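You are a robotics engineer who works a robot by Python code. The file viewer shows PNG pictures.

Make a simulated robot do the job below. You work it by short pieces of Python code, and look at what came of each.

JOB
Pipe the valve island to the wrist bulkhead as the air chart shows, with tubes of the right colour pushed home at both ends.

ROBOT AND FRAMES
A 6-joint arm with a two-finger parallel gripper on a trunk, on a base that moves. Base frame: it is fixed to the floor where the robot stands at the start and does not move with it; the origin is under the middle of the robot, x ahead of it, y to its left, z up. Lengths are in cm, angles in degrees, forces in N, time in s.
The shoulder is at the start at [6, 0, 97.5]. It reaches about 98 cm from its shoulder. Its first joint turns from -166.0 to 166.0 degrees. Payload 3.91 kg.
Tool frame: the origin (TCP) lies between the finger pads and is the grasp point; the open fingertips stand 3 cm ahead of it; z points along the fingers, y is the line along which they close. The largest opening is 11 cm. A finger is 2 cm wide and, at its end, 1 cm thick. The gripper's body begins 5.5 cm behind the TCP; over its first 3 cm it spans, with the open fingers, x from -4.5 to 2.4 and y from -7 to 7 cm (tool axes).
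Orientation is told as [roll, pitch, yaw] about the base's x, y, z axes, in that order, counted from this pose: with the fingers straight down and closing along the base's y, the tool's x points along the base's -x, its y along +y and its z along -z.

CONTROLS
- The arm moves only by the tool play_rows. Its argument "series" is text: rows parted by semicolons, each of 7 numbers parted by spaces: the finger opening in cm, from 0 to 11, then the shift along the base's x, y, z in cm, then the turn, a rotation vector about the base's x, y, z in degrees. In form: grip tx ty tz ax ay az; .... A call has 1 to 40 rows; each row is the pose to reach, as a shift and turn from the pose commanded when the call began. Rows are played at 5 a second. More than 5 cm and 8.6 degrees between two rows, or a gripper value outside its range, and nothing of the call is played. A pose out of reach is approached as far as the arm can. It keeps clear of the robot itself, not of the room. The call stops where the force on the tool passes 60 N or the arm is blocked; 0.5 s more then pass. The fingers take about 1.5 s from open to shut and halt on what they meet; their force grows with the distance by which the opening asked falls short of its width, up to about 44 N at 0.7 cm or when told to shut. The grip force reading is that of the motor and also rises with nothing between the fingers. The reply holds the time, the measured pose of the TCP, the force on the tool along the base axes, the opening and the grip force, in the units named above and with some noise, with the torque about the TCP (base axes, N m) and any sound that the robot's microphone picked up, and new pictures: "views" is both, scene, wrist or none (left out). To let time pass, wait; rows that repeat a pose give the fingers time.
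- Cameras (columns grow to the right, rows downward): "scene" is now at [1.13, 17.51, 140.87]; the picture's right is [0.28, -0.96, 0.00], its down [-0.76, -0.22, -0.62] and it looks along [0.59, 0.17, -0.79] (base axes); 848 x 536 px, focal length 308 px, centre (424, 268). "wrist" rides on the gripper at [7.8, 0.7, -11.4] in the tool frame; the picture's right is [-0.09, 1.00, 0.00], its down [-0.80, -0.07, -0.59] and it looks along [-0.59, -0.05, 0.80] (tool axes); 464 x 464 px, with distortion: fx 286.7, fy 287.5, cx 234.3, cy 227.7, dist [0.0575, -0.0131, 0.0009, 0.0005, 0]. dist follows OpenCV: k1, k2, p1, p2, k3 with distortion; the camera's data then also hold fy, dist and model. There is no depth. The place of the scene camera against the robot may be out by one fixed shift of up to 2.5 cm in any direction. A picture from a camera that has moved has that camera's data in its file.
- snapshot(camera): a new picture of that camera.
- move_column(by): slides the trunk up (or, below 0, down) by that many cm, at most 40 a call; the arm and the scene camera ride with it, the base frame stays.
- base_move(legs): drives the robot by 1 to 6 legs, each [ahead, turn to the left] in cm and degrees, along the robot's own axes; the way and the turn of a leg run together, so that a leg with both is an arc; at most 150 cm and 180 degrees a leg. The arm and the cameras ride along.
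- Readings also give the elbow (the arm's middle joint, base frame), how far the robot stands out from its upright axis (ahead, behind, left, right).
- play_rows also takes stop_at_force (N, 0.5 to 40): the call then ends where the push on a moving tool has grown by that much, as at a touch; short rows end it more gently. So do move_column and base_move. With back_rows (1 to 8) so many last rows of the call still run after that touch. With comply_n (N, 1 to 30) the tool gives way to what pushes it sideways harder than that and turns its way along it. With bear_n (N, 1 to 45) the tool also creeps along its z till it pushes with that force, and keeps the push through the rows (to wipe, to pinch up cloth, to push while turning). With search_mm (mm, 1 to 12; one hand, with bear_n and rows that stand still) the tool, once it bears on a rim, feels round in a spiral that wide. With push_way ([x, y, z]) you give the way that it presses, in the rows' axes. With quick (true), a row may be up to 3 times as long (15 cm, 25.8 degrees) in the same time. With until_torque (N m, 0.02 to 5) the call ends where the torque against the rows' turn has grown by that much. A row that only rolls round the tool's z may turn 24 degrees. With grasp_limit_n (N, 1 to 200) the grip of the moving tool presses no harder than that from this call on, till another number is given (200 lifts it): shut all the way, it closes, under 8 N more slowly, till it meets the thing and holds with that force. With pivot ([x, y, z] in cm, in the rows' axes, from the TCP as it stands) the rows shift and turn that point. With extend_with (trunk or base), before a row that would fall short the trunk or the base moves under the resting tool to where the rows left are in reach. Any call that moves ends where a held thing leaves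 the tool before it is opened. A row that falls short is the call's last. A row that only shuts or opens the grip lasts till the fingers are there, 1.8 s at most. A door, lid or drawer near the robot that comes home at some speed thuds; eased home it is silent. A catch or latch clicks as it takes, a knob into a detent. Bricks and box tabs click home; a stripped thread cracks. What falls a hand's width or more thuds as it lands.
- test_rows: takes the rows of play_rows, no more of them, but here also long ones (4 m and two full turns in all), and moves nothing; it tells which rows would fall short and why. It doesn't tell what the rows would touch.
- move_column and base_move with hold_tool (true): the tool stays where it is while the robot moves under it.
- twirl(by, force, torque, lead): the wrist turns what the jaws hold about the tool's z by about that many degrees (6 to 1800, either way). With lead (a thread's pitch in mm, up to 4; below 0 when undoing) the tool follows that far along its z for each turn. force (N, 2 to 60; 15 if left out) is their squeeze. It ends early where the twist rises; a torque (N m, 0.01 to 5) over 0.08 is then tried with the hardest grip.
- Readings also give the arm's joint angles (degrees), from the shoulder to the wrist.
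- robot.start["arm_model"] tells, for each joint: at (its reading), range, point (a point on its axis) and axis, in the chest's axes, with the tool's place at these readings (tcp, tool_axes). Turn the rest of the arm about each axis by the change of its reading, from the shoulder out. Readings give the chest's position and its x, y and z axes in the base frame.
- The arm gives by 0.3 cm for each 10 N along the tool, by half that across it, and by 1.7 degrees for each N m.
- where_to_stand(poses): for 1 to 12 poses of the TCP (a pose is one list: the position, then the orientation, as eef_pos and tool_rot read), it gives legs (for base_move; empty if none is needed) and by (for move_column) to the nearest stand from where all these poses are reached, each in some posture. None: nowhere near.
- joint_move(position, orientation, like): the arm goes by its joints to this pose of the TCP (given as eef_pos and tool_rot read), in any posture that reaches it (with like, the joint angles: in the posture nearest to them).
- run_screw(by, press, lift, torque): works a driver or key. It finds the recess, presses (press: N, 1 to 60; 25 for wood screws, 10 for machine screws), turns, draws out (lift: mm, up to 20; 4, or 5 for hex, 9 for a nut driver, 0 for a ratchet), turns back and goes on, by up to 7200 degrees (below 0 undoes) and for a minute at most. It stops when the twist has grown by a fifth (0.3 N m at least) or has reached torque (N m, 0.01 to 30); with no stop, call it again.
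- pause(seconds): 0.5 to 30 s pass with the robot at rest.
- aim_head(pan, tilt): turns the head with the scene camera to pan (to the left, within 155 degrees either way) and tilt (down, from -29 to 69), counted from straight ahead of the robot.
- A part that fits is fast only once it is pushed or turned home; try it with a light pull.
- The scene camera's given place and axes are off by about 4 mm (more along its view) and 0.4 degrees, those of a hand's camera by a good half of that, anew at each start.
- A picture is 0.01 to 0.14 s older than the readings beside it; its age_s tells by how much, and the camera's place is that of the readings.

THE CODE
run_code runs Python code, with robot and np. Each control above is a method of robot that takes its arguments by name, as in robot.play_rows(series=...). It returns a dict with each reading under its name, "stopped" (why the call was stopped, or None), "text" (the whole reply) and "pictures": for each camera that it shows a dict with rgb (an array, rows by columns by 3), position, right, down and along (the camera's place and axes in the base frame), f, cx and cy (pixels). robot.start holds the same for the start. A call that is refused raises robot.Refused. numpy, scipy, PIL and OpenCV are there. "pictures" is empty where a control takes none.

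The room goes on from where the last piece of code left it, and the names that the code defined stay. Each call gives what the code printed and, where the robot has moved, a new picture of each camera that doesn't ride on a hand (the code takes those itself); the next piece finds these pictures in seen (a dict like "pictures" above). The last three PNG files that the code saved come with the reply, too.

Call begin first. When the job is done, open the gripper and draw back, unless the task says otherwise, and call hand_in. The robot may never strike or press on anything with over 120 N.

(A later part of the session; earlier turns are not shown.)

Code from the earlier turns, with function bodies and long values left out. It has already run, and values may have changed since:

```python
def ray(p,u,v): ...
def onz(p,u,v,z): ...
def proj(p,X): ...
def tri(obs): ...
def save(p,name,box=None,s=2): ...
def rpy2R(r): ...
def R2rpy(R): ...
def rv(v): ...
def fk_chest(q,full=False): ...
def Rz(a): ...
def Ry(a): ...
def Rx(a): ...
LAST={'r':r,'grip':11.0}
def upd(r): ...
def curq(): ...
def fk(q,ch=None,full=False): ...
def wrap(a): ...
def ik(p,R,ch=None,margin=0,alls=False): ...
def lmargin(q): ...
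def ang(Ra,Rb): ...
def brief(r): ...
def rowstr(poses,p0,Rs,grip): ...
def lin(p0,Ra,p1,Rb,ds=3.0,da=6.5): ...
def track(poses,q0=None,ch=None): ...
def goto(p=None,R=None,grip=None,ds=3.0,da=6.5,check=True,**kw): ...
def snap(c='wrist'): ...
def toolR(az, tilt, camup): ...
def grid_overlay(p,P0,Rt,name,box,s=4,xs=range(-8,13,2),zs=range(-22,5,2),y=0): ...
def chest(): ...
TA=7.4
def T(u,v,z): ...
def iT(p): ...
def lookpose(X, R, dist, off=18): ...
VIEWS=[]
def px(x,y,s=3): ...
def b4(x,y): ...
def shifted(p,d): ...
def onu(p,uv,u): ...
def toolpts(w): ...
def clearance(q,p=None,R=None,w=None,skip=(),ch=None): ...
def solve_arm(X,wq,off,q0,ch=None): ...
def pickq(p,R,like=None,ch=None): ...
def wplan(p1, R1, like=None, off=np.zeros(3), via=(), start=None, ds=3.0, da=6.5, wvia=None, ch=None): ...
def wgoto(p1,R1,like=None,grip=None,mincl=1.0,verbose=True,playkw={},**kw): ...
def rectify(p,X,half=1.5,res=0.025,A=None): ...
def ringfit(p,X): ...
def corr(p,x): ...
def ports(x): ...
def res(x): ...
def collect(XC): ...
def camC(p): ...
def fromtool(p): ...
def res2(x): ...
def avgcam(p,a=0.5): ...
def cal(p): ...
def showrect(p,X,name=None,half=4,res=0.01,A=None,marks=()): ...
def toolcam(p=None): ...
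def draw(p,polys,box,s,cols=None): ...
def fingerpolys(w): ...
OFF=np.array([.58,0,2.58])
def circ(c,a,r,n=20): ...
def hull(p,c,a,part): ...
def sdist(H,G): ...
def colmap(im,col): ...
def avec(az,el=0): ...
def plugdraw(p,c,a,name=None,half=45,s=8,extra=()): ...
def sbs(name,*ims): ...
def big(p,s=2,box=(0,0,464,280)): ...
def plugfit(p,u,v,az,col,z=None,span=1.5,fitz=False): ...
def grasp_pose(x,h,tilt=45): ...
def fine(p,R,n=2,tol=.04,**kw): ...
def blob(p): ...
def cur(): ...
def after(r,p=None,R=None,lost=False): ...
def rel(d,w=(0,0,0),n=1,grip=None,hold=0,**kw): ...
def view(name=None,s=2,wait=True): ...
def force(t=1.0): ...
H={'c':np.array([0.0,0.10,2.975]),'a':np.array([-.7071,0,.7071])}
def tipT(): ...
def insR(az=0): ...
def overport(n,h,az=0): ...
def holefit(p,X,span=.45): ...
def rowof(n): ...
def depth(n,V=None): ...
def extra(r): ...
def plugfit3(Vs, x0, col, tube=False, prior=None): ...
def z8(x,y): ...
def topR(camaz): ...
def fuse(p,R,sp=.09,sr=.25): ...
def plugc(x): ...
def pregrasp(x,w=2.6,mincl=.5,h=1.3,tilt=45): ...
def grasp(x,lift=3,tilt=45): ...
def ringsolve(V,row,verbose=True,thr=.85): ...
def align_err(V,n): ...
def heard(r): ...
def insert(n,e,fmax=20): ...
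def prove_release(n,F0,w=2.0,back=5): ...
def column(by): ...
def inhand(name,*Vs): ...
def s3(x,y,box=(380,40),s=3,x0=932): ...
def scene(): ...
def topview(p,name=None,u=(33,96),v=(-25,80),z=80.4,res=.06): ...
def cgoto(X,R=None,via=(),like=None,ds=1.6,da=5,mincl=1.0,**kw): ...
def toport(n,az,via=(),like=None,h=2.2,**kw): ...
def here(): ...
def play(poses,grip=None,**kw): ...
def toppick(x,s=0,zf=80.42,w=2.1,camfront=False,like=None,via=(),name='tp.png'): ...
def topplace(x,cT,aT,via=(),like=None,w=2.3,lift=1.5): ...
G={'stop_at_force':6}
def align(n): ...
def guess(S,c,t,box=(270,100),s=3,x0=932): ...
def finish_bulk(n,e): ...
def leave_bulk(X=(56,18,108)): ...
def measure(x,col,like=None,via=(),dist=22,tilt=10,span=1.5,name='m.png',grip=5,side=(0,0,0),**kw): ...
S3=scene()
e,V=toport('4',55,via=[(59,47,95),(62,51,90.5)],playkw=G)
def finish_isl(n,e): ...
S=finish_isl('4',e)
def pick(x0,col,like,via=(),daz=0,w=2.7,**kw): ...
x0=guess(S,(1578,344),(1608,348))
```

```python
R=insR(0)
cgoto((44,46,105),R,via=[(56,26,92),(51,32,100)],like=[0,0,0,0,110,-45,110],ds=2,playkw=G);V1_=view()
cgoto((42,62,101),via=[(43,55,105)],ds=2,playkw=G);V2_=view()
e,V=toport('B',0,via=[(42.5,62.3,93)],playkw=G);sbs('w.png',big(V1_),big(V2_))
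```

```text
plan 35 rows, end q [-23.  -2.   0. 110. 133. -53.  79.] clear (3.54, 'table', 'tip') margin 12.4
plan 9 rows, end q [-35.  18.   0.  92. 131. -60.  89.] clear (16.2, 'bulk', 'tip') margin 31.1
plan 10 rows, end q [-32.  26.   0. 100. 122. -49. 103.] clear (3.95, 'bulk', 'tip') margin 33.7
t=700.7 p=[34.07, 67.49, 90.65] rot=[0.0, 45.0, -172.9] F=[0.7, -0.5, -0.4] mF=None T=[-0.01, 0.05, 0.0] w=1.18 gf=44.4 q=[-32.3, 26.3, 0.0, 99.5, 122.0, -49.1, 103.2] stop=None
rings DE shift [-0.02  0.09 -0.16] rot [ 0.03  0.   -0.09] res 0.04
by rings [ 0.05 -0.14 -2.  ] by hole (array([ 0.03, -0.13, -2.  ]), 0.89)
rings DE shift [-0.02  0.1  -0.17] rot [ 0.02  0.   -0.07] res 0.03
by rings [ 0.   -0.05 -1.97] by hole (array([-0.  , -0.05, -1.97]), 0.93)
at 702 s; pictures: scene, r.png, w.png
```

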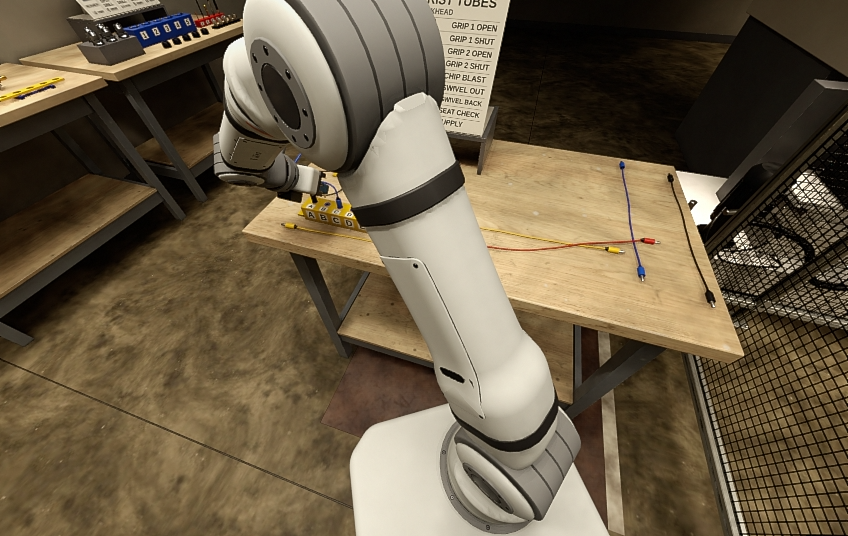

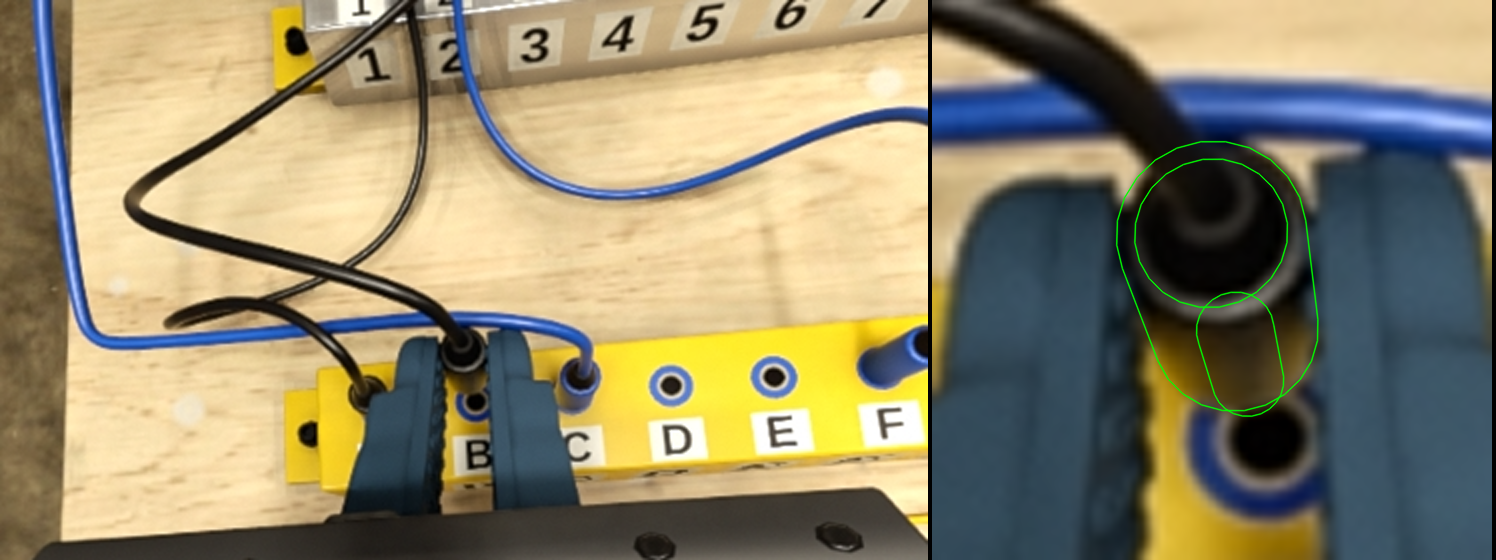

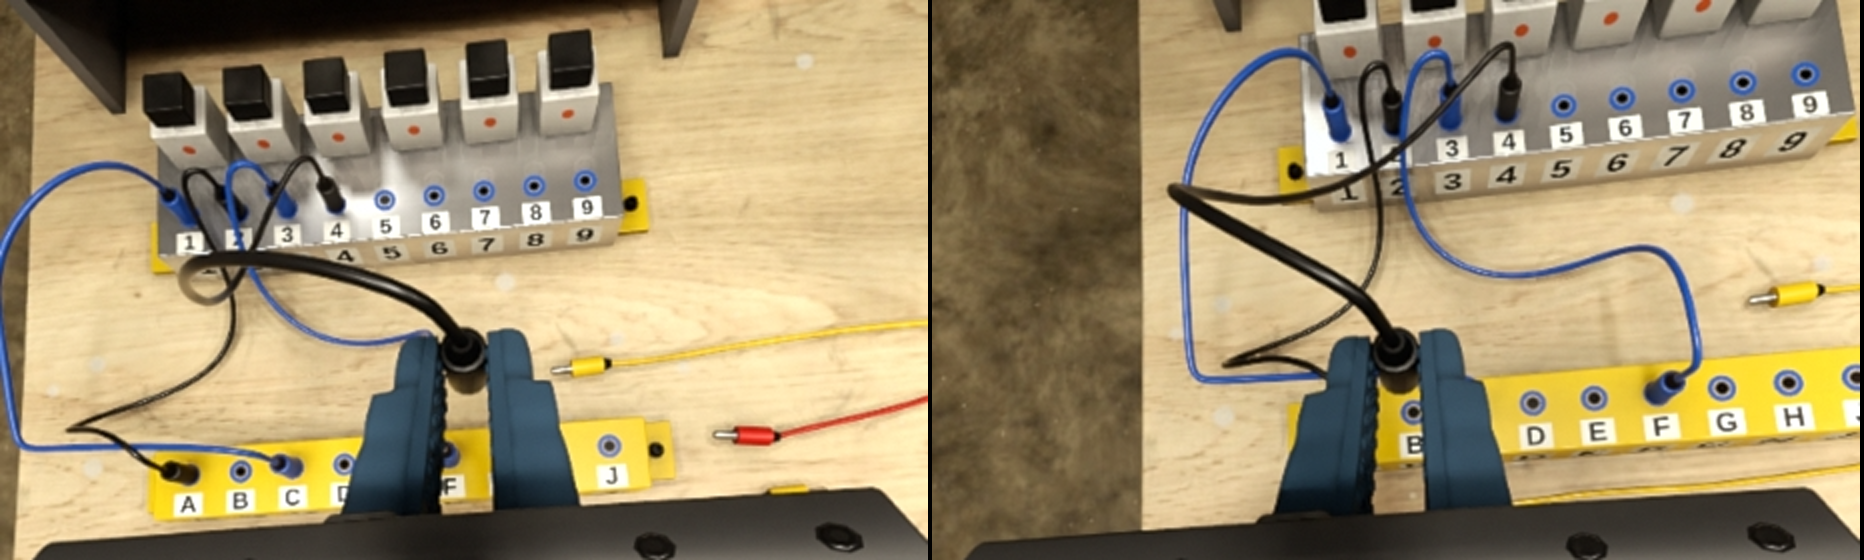

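```python
finish_bulk('B',e)
```

```text
0.10:[-0.3, -0.5, 0.3] | -0.05:[0.2, -0.2, 0.5] | -0.20:[0.1, -0.4, -0.0] | -0.35:[-0.3, -1.1, 0.9] | -0.50:[0.2, -0.5, 2.2] | -0.65:[0.2, -0.6, 3.5] | -0.80:[0.3, -0.8, 4.7] | -1.02:[0.5, -0.8, 3.8] | -1.24:[-2.2, -1.7, 7.5] d=0.86 | -1.46:[0.4, 1.3, 10.4] d=1.02 | -1.68:[-1.2, 0.3, 12.6] d=1.08 | -1.90:[0.9, 1.3, 10.1] d=1.48 heard: snap | -2.12:[1.4, 1.2, 13.9] d=1.51 | -2.34:[-0.6, -1.1, 18.4] d=1.47
True
pull [-1.04 -0.64 -6.16] depth [ 0.02 -0.04  1.39] []
rest [-1.63 -1.3  -1.75]
back [0.1, -0.3, 0.2] None []
plan 10 rows, end q [-39.   3.   0. 107. 131. -63.  93.] clear (5.71, 'bulk', 'tip') margin 33.0
at 732 s; pictures: scene, r.png
```

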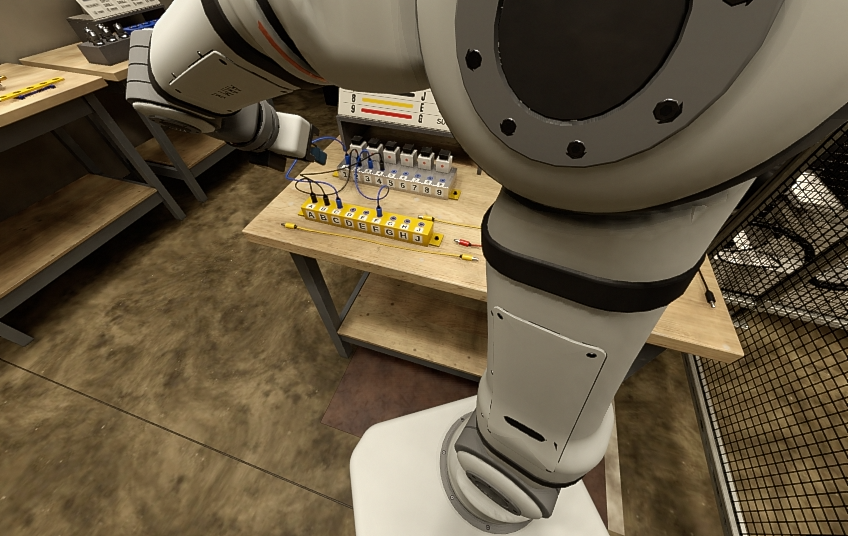

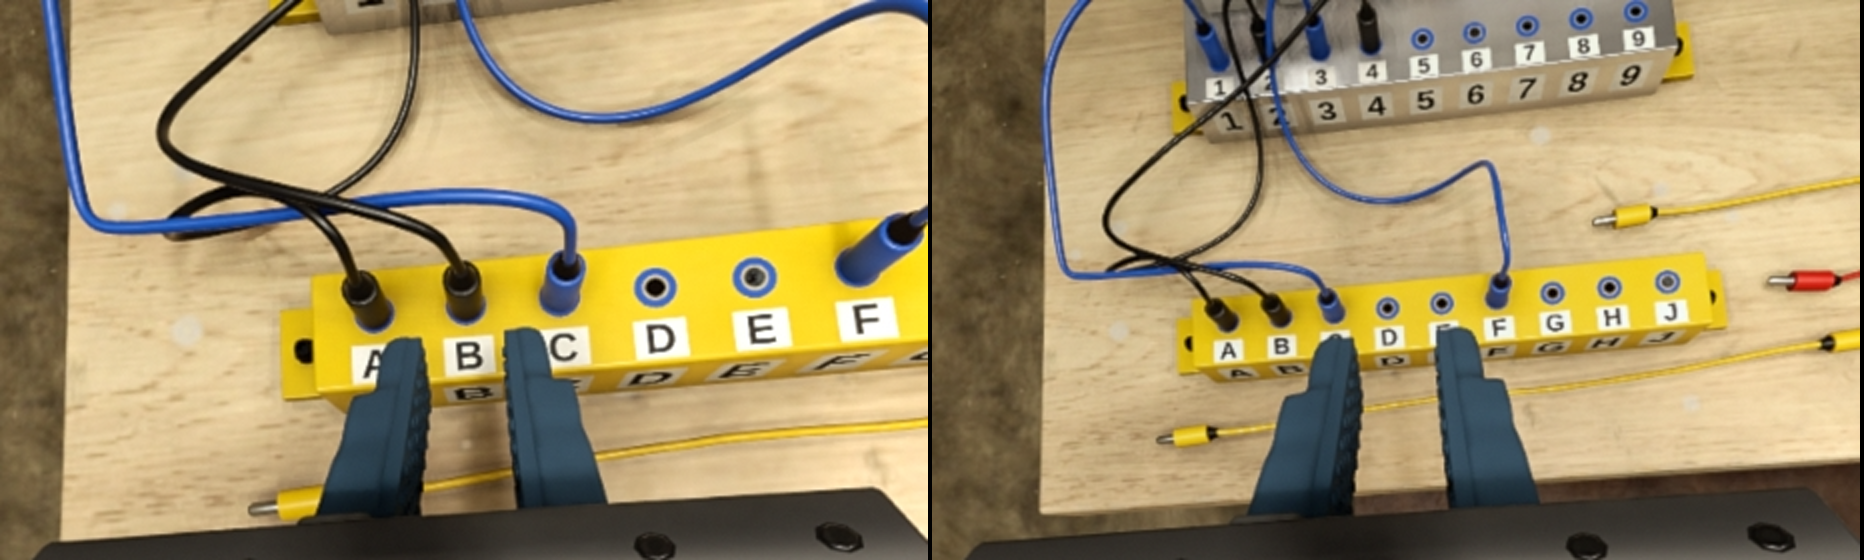

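```python
leave_bulk((52,28,104))
pick([51.0,38.9,91],'yellow',[0,0,0,0,0,50,-80],via=[T(51,33,97)])
```

```text
plan 36 rows, end q [15.  9.  0. 93. -2. 73. 18.] clear (18.24, 'bulk', 'tip') margin 15.9
plan 15 rows, end q [  9.  19.   0. 103.  11.  55. -74.] clear (2.66, 'bulk', 'tip') margin 42.9
fit [50.82 38.94 93.04] 0.89
(3.42, 'table', 'cam')
plan 7 rows, end q [  23.   25.    0.  115.   61.   54. -127.] clear (-0.04, 'bulk', 'fing') margin 32.4
Traceback (most recent call last):
  File "code78", line 3, in <module>
    pick([51.0,38.9,91],'yellow',[0,0,0,0,0,50,-80],via=[T(51,33,97)])
    ~~~~^^^^^^^^^^^^^^^^^^^^^^^^^^^^^^^^^^^^^^^^^^^^^^^^^^^^^^^^^^^^^^
  File "code75", line 6, in pick
    Vp=pregrasp(xg,w=w);Vo,Vg=grasp(xg)
  File "code38", line 14, in pregrasp
    p,R=grasp_pose(x,h,tilt);wgoto(p,R,grip=w,mincl=mincl,off=OFF,ds=2,da=6)
                             ~~~~~^^^^^^^^^^^^^^^^^^^^^^^^^^^^^^^^^^^^^^^^^^
  File "code13", line 63, in wgoto
    if cl[0]<mincl or m<1: raise Exception(f'plan refused {cl} {m}')
                           ^^^^^^^^^^^^^^^^^^^^^^^^^^^^^^^^^^^^^^^^^
Exception: plan refused (-0.04, 'bulk', 'fing') 32.43275891128316
at 744 s; pictures: scene, m.png
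```

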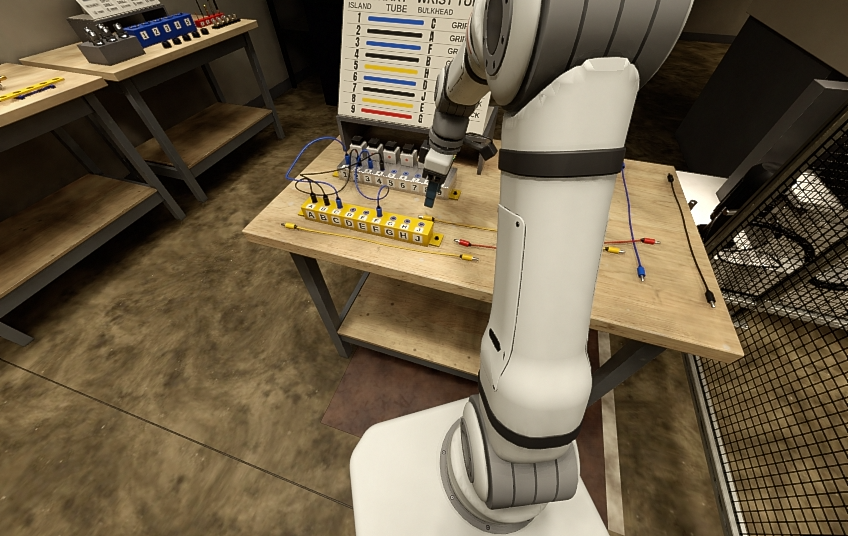

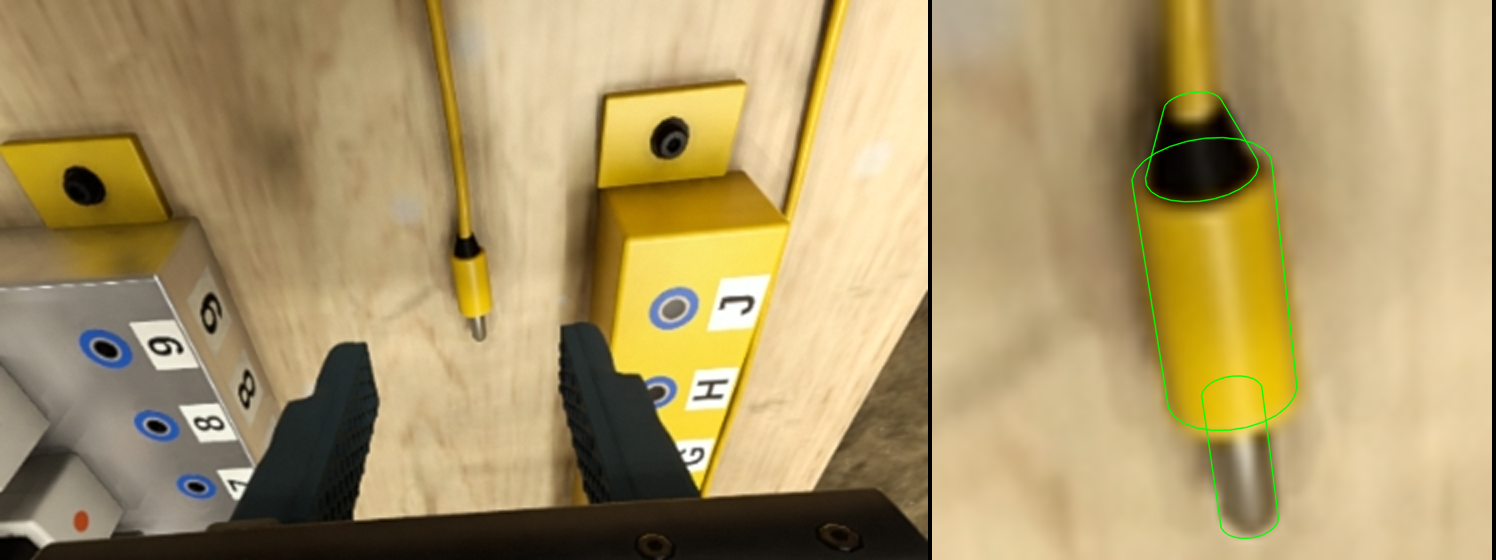

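```python
def pregrasp(x,w=2.6,mincl=.5,h=1.3,tilt=45):
    rel([0,0,0],grip=w)
    p,R=grasp_pose(x,h,tilt);wgoto(p,R,grip=w,mincl=mincl,off=OFF,ds=2,da=6)
    return view()
xg=np.array([50.82,38.97,93.0])
Vp=pregrasp(xg,w=2.4);Vo,Vg=grasp(xg)
sbs('p.png',big(Vp),big(Vg));inhand('i.png',Vo,Vg)
```

```text
plan 7 rows, end q [  22.   25.    0.  115.   61.   54. -127.] clear (1.26, 'bulk', 'fing') margin 32.4
touch at -0.01 F 3.3
width 1.14 gf 43.7 F [0.44, 0.14, 0.9]
in hand [0.05 0.1  2.93] [-0.71  0.    0.71] s 0.62
width 1.14 ['stops so far: 1, the hardest at 64 N']
at 754 s; pictures: scene, p.png, i.png
```

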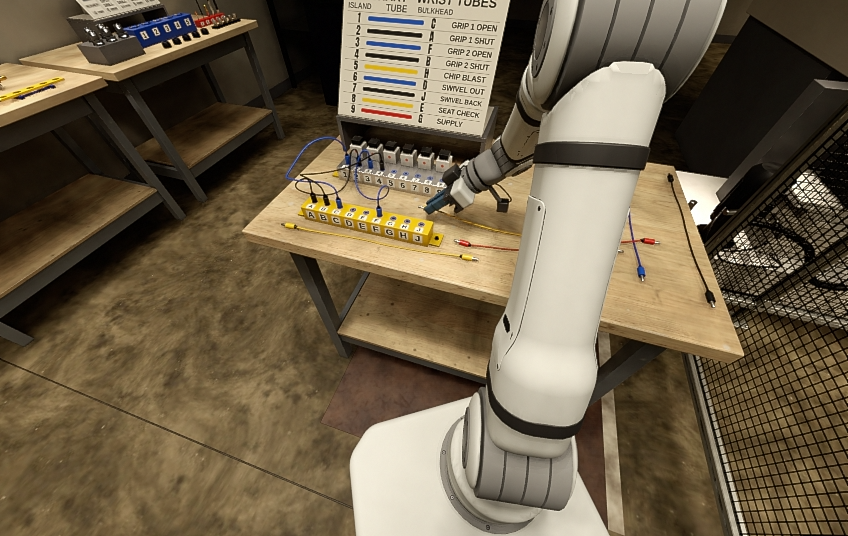

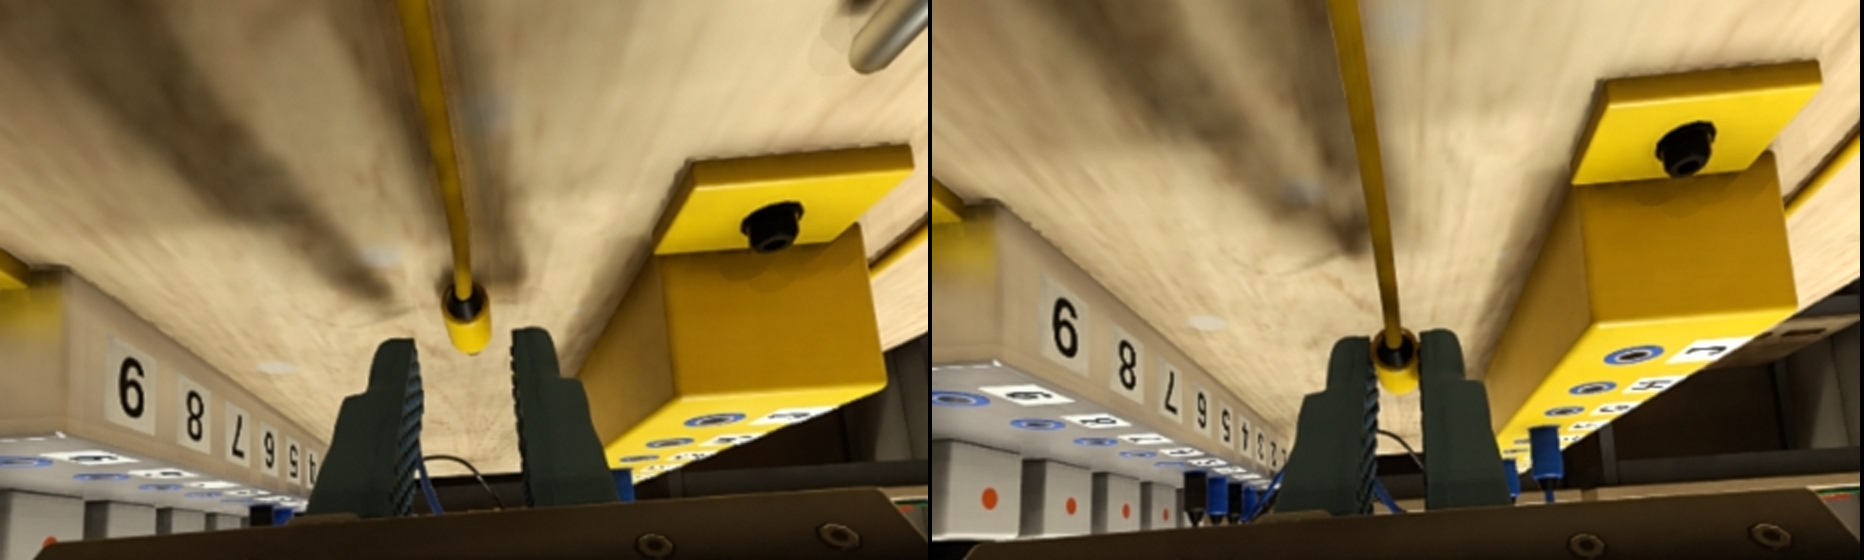

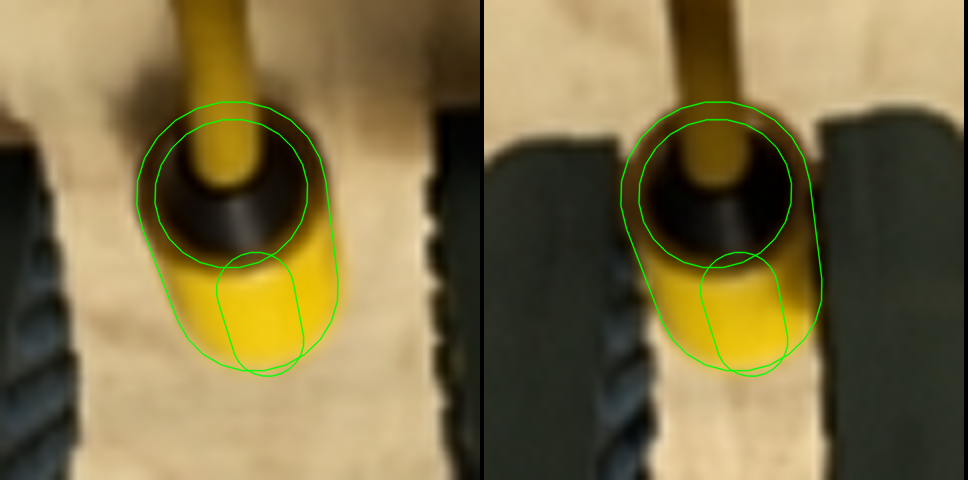

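```python
cgoto((56,20,125),toolR(TA+90,25,False),via=[(52,38,95),(54,32,110),(55,24,121)],like=[0,0,0,0,30,90,-100],ds=1.6,mincl=1.2)
upd(robot.pause(seconds=2));S1=scene()
cgoto((59,14,120.5),insR(55),like=[0,0,0,0,50,60,110],ds=1.6,mincl=1.5)
upd(robot.pause(seconds=3));V=view();S=scene()
sbs('r.png',big(V),big(S,3,(380,40,680,300)));save(S1,'s.png',box=(380,0,700,320),s=2.5)
```

```text
Traceback (most recent call last):
  File "code49", line 4, in cgoto
    return wgoto(T(*X)-R@H['c'],R,like=like,off=H['c'],via=[T(*v) for v in via],ds=ds,da=da,mincl=mincl,**kw)
  File "code13", line 61, in wgoto
    poses,Q,cl,m=wplan(np.array(p1,float),R1,like,**kw)
                 ~~~~~^^^^^^^^^^^^^^^^^^^^^^^^^^^^^^^^^
  File "code13", line 47, in wplan
    q1=pickq(p1,R1,q0 if like is None else like,ch)
  File "code13", line 40, in pickq
    if not so: raise Exception('no ik %s'%ik(p,R,ch,alls=True))
               ^^^^^^^^^^^^^^^^^^^^^^^^^^^^^^^^^^^^^^^^^^^^^^^^
Exception: no ik [array([ 37.16,  26.93,   0.  ,  31.09,  29.29, 120.53, -79.05]), array([  37.16,   26.93,    0.  ,   31.09, -150.71, -120.53,  100.95])]
at 754 s; pictures: none, as the robot has not moved
```

```python
R1=toolR(TA+45,35,False);print(ik(T(56,20,123)-R1@H['c'],R1))
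cgoto((56,20,123),R1,via=[(52,38,95),(54,32,110),(55,24,120)],like=[0,0,0,0,30,90,-50],ds=1.6,mincl=1.2)
upd(robot.pause(seconds=2));S1=scene()
cgoto((59,14,120.5),insR(55),like=[0,0,0,0,50,60,110],ds=1.6,mincl=1.5)
upd(robot.pause(seconds=3));V=view();S=scene()
sbs('r.png',big(V),big(S,3,(380,40,680,300)));save(S1,'s.png',box=(380,0,700,320),s=2.5)
```

```text
[array([ 37.76,   4.01,   0.  ,  71.23,  26.42,  81.54, -48.58]), array([  37.76,    4.01,    0.  ,   71.23, -153.58,  -81.54,  131.42])]
plan 32 rows, end q [ 38.   4.   0.  71.  26.  82. -49.] clear (3.02, 'bulk', 'tip') margin 33.5
plan 40 rows, end q [ 50.   9.   0.  74.  43.  83. 108.] clear (21.21, 'table', 'arm') margin 31.9
at 776 s; pictures: scene, r.png, s.png
```

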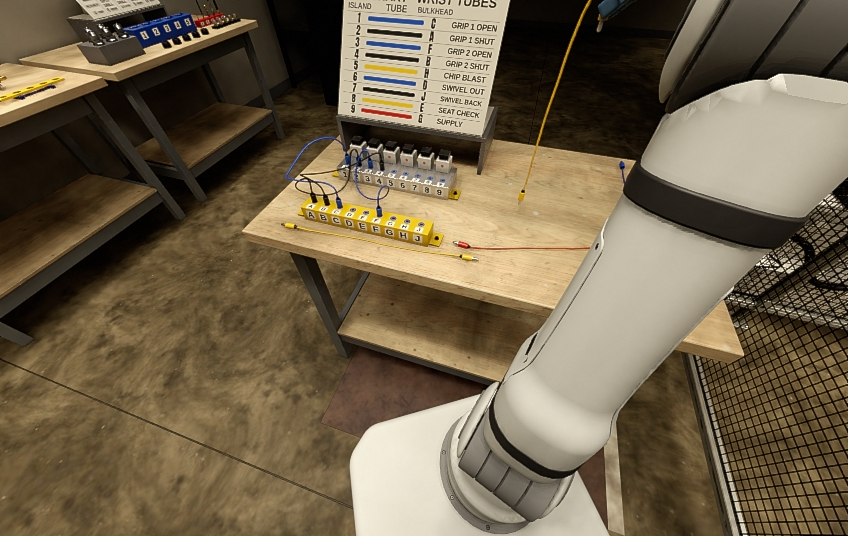

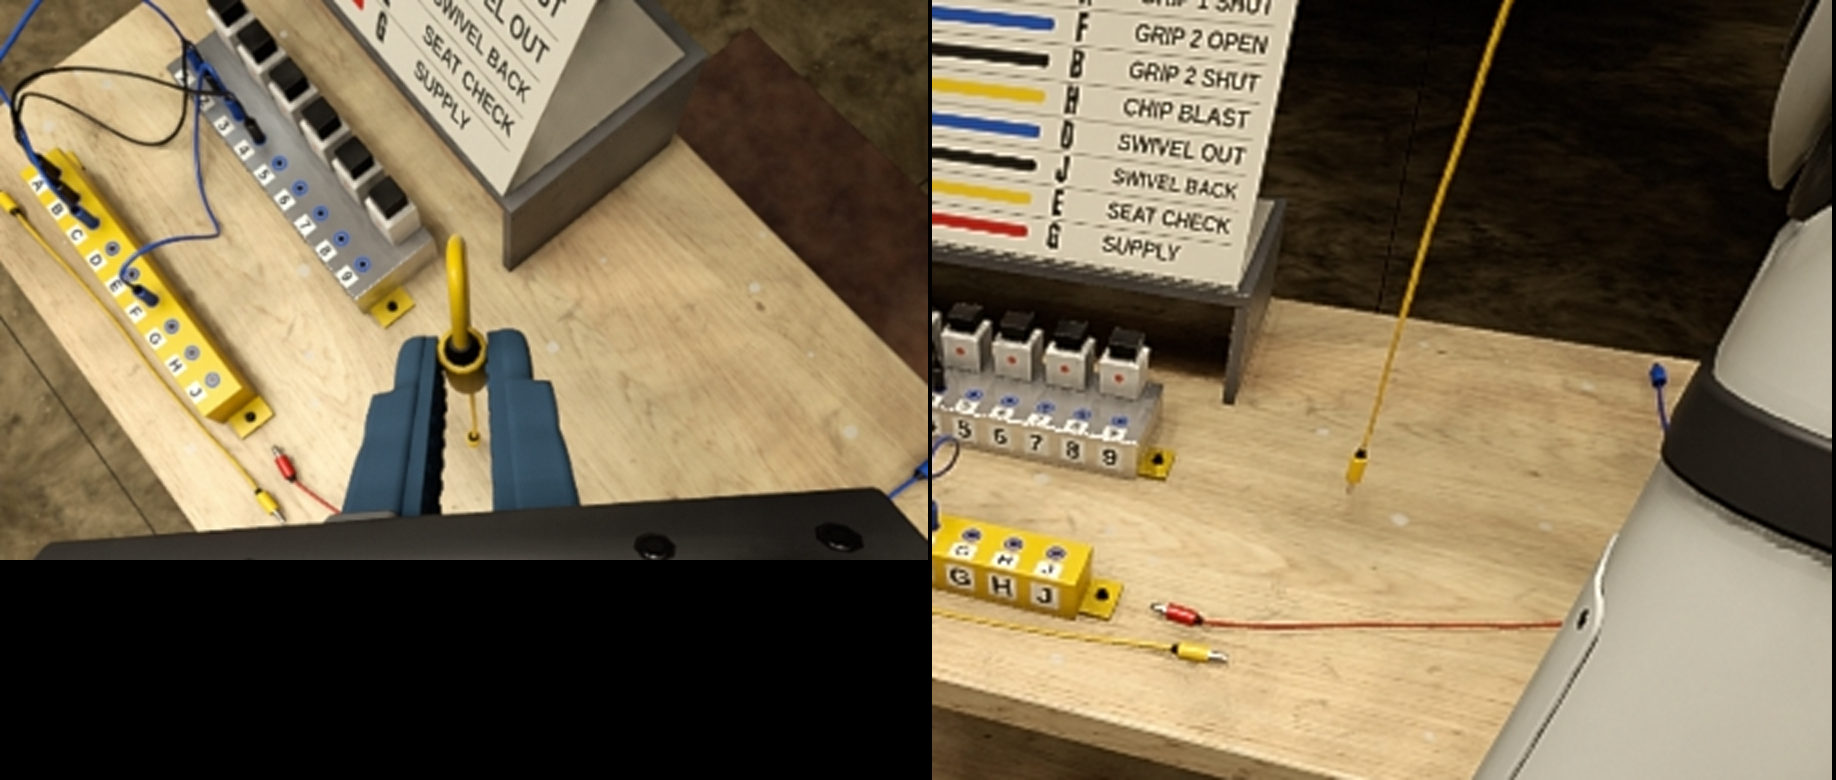

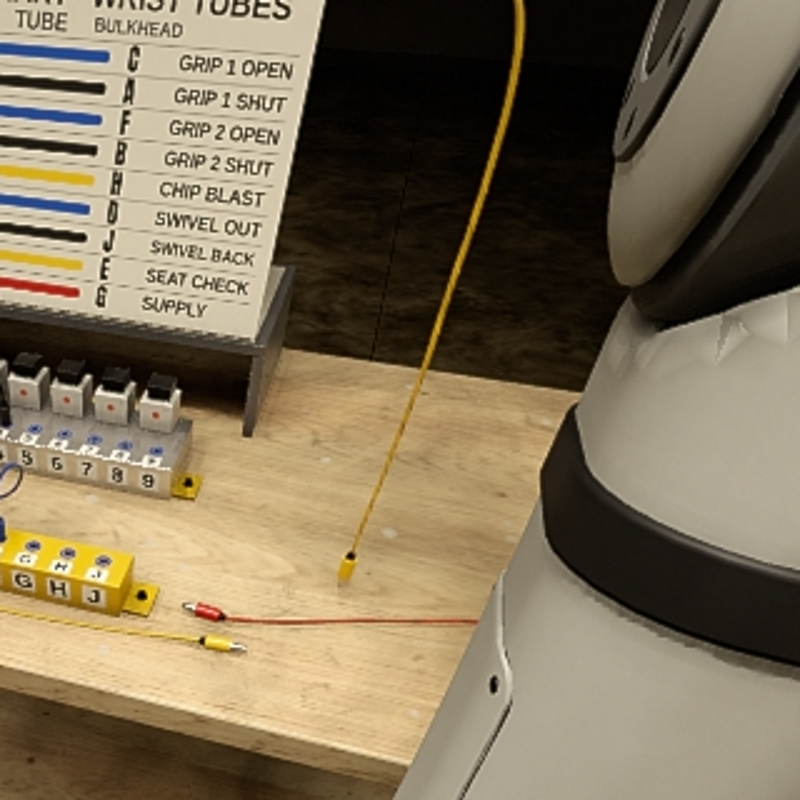

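```python
cgoto((59,14,120.5),insR(120),like=[0,0,0,0,50,90,60],ds=1.6,da=4);upd(robot.pause(seconds=2))
cgoto((58,26,113),via=[(59,14.5,117),(59,18,115)],ds=1)
cgoto((58,34,107.5),ds=1.3);V1_=view()
cgoto((57,40,101),insR(55),like=[0,0,0,0,50,40,110],ds=1.3,da=4);S3=scene();V2_=view()
sbs('w.png',big(V1_),big(V2_));save(S3,'s.png',box=(270,100,560,290),s=4)
```

```text
Traceback (most recent call last):
  File "code49", line 4, in cgoto
    return wgoto(T(*X)-R@H['c'],R,like=like,off=H['c'],via=[T(*v) for v in via],ds=ds,da=da,mincl=mincl,**kw)
  File "code13", line 61, in wgoto
    poses,Q,cl,m=wplan(np.array(p1,float),R1,like,**kw)
                 ~~~~~^^^^^^^^^^^^^^^^^^^^^^^^^^^^^^^^^
  File "code13", line 47, in wplan
    q1=pickq(p1,R1,q0 if like is None else like,ch)
  File "code13", line 40, in pickq
    if not so: raise Exception('no ik %s'%ik(p,R,ch,alls=True))
               ^^^^^^^^^^^^^^^^^^^^^^^^^^^^^^^^^^^^^^^^^^^^^^^^
Exception: no ik []
at 776 s; pictures: none, as the robot has not moved
```

```python
for X in [(59,14,120.5),(57,14,118),(58,26,113),(58,34,107.5)]:
    for a in(80,90,100,110,120):
        R=insR(a);print(X,a,[q.round(0).tolist() for q in ik(T(*X)-R@H['c'],R,alls=True)][:1])
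```

```text
(59, 14, 120.5) 80 [[51.0, 21.0, 0.0, 57.0, 46.0, 104.0, 93.0]]
(59, 14, 120.5) 90 [[50.0, 27.0, 0.0, 48.0, 47.0, 113.0, 89.0]]
(59, 14, 120.5) 100 [[49.0, 34.0, 0.0, 36.0, 49.0, 123.0, 87.0]]
(59, 14, 120.5) 110 []
(59, 14, 120.5) 120 []
(57, 14, 118) 80 [[51.0, 16.0, 0.0, 67.0, 45.0, 101.0, 88.0]]
(57, 14, 118) 90 [[51.0, 21.0, 0.0, 60.0, 45.0, 109.0, 83.0]]
(57, 14, 118) 100 [[50.0, 27.0, 0.0, 52.0, 45.0, 117.0, 79.0]]
(57, 14, 118) 110 [[48.0, 32.0, 0.0, 43.0, 45.0, 125.0, 75.0]]
(57, 14, 118) 120 [[46.0, 39.0, 0.0, 30.0, 46.0, 135.0, 73.0]]
(58, 26, 113) 80 [[38.0, 13.0, 0.0, 80.0, 45.0, 85.0, 91.0]]
(58, 26, 113) 90 [[38.0, 18.0, 0.0, 74.0, 45.0, 93.0, 86.0]]
(58, 26, 113) 100 [[37.0, 22.0, 0.0, 67.0, 44.0, 101.0, 80.0]]
(58, 26, 113) 110 [[36.0, 27.0, 0.0, 59.0, 43.0, 109.0, 75.0]]
(58, 26, 113) 120 [[35.0, 32.0, 0.0, 51.0, 42.0, 118.0, 71.0]]
(58, 34, 107.5) 80 [[29.0, 13.0, 0.0, 88.0, 46.0, 72.0, 92.0]]
(58, 34, 107.5) 90 [[29.0, 17.0, 0.0, 82.0, 46.0, 81.0, 86.0]]
(58, 34, 107.5) 100 [[29.0, 22.0, 0.0, 76.0, 45.0, 89.0, 80.0]]
(58, 34, 107.5) 110 [[28.0, 26.0, 0.0, 69.0, 43.0, 97.0, 75.0]]
(58, 34, 107.5) 120 [[28.0, 31.0, 0.0, 61.0, 42.0, 106.0, 70.0]]
at 776 s; pictures: none, as the robot has not moved
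```

```python
def land(vl,ul=57):
    cgoto((ul,vl-4,119),insR(88),like=[0,0,0,0,45,100,85],ds=1.4,da=4);upd(robot.pause(seconds=2))
    cgoto((ul+3,vl+8,112.5),insR(110),via=[(ul+.5,vl-3.5,116.5),(ul+1.5,vl,114.5)],like=[0,0,0,0,45,100,75],ds=1,da=4)
    cgoto((ul+3,vl+16,107),insR(115),ds=1.3);V1_=view()
    cgoto((ul+1,vl+22,100.5),insR(55),like=[0,0,0,0,50,40,110],ds=1.3,da=4);S3=scene();V2_=view()
    sbs('w.png',big(V1_),big(V2_));save(S3,'s.png',box=(270,100,600,290),s=4)
land(18)
```

```text
plan 9 rows, end q [ 51.  21.   0.  59.  46. 108.  86.] clear (21.21, 'table', 'arm') margin 6.7
plan 16 rows, end q [ 36.  31.   0.  54.  44. 110.  77.] clear (14.45, 'chart2', 'body') margin 4.7
plan 8 rows, end q [ 28.  32.   0.  60.  43. 103.  73.] clear (9.18, 'chart2', 'body') margin 5.6
plan 16 rows, end q [ 17.   8.   0. 106.  46.  38. 111.] clear (9.5, 'chart2', 'body') margin 16.1
at 793 s; pictures: scene, w.png, s.png
```

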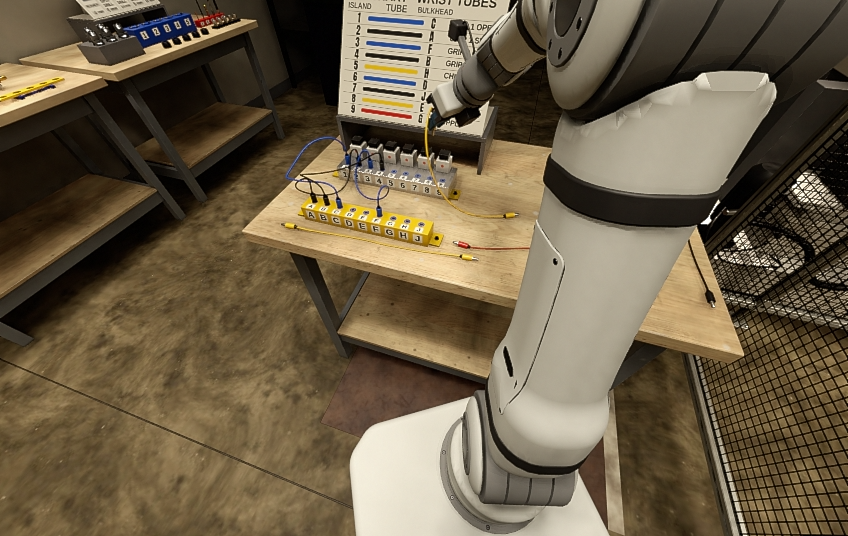

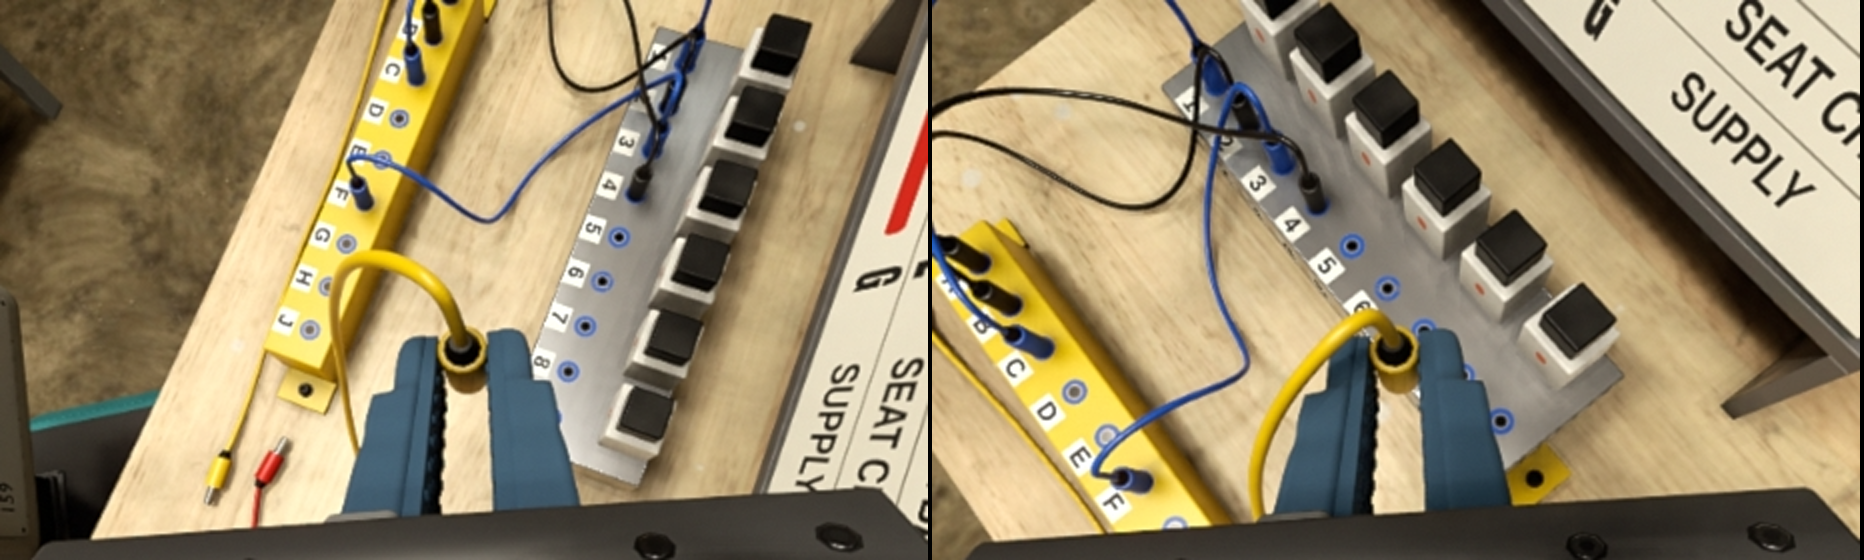

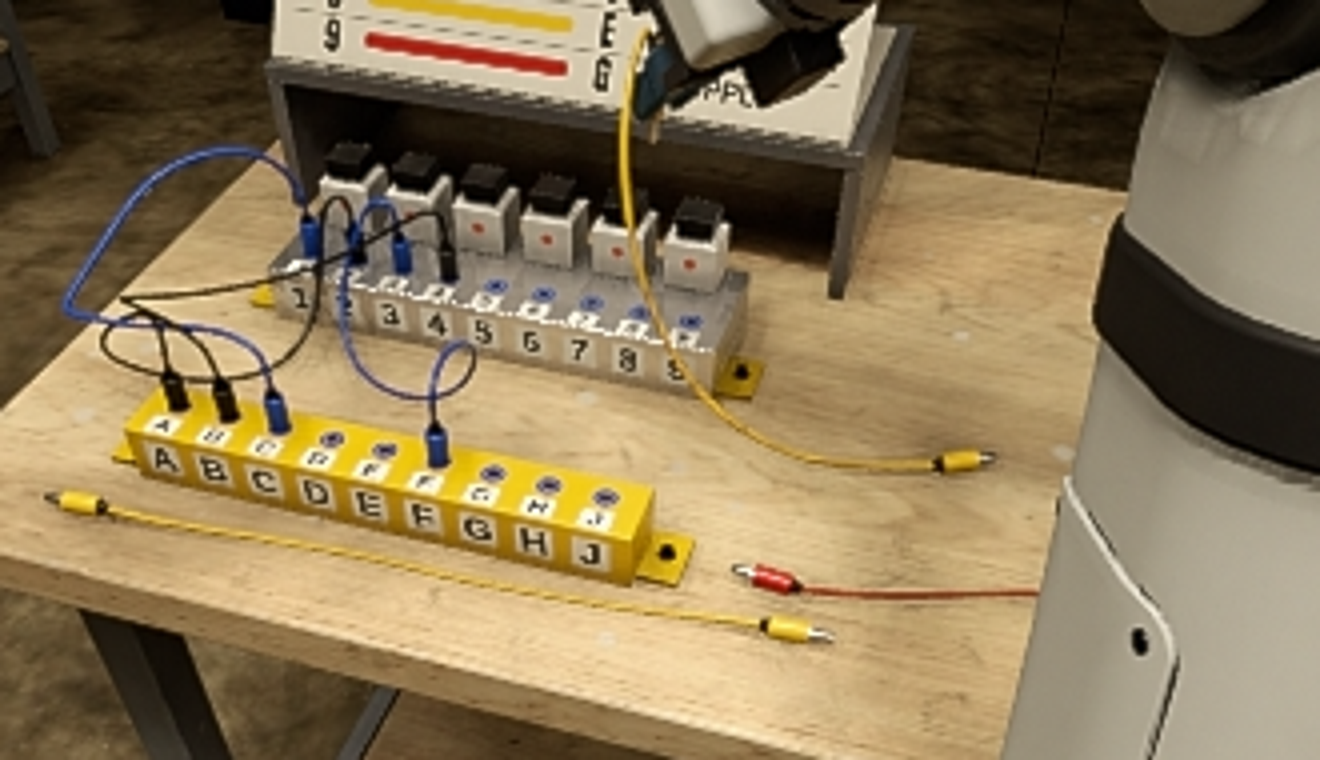

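```python
print(iT(tri([(VIEWS[-2],487/2,221/2),(VIEWS[-1],(1247-932)/2,370/2)])[0]))
e,V=toport('5',55,via=[(60,44,95),(62,48,90.5)],playkw=G)
```

```text
[53.17 50.7  82.99]
plan 15 rows, end q [  6.  26.   0.  99.  57.  23. 105.] clear (2.09, 'valves', 'tip') margin 41.4
t=800.4 p=[54.36, 57.86, 90.69] rot=[0.2, 44.8, -117.4] F=[-0.2, 0.1, 0.5] mF=None T=[0.02, 0.01, 0.05] w=1.14 gf=43.5 q=[5.5, 26.5, 0.0, 99.1, 57.2, 23.0, 104.4] stop=None
no rings
by rings [-0.01  0.01 -2.18] by hole (array([ 0.05,  0.  , -2.18]), 0.93)
at 801 s; pictures: scene, r.png
```

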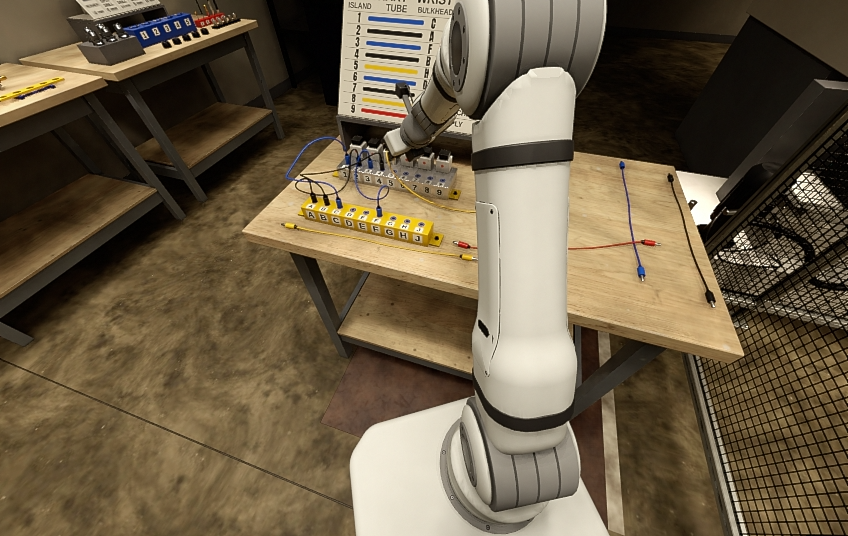

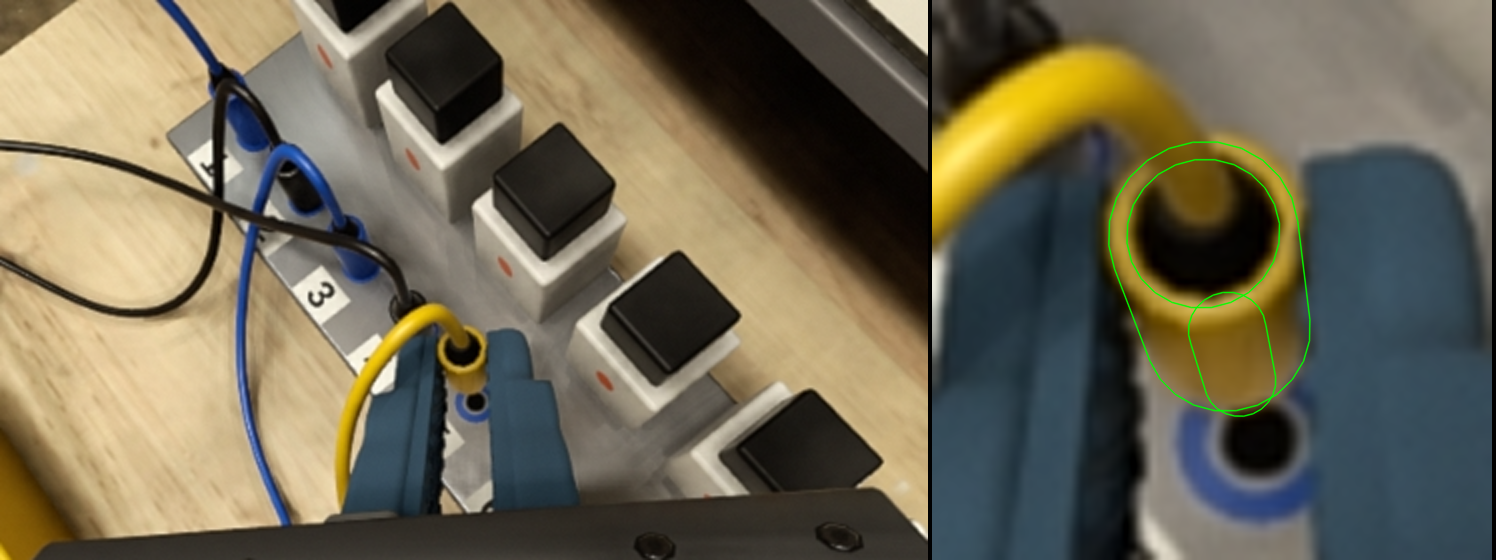

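```python
S=finish_isl('5',e)
```

```text
0.10:[0.5, -0.1, -0.3] | -0.05:[0.2, -0.3, 0.4] | -0.20:[-0.1, -0.4, -0.3] | -0.35:[-0.8, -1.6, 1.2] | -0.50:[0.8, -2.7, 2.6] | -0.65:[0.3, -1.2, 3.7] | -0.80:[0.6, -1.3, 3.9] | -1.02:[0.2, -1.1, 5.0] | -1.24:[0.1, -0.5, 7.0] | -1.46:[-0.1, -1.2, 9.4] | -1.68:[1.4, -0.0, 11.6] | -1.90:[-0.6, -0.9, 11.4] heard: snap | -2.12:[0.2, -0.6, 11.1] | -2.34:[-0.4, -0.7, 15.8] | -2.56:[-0.3, -0.4, 19.2]
True
pull [-0.54  1.17 -3.2 ] depth None []
rest [-1.99  1.38  1.49]
back [-0.2, -0.5, -0.3] None []
plan 11 rows, end q [ 28.   6.   0. 114.  54.  42.  93.] clear (3.32, 'valves', 'tip') margin 33.4
at 834 s; pictures: scene, r.png
```

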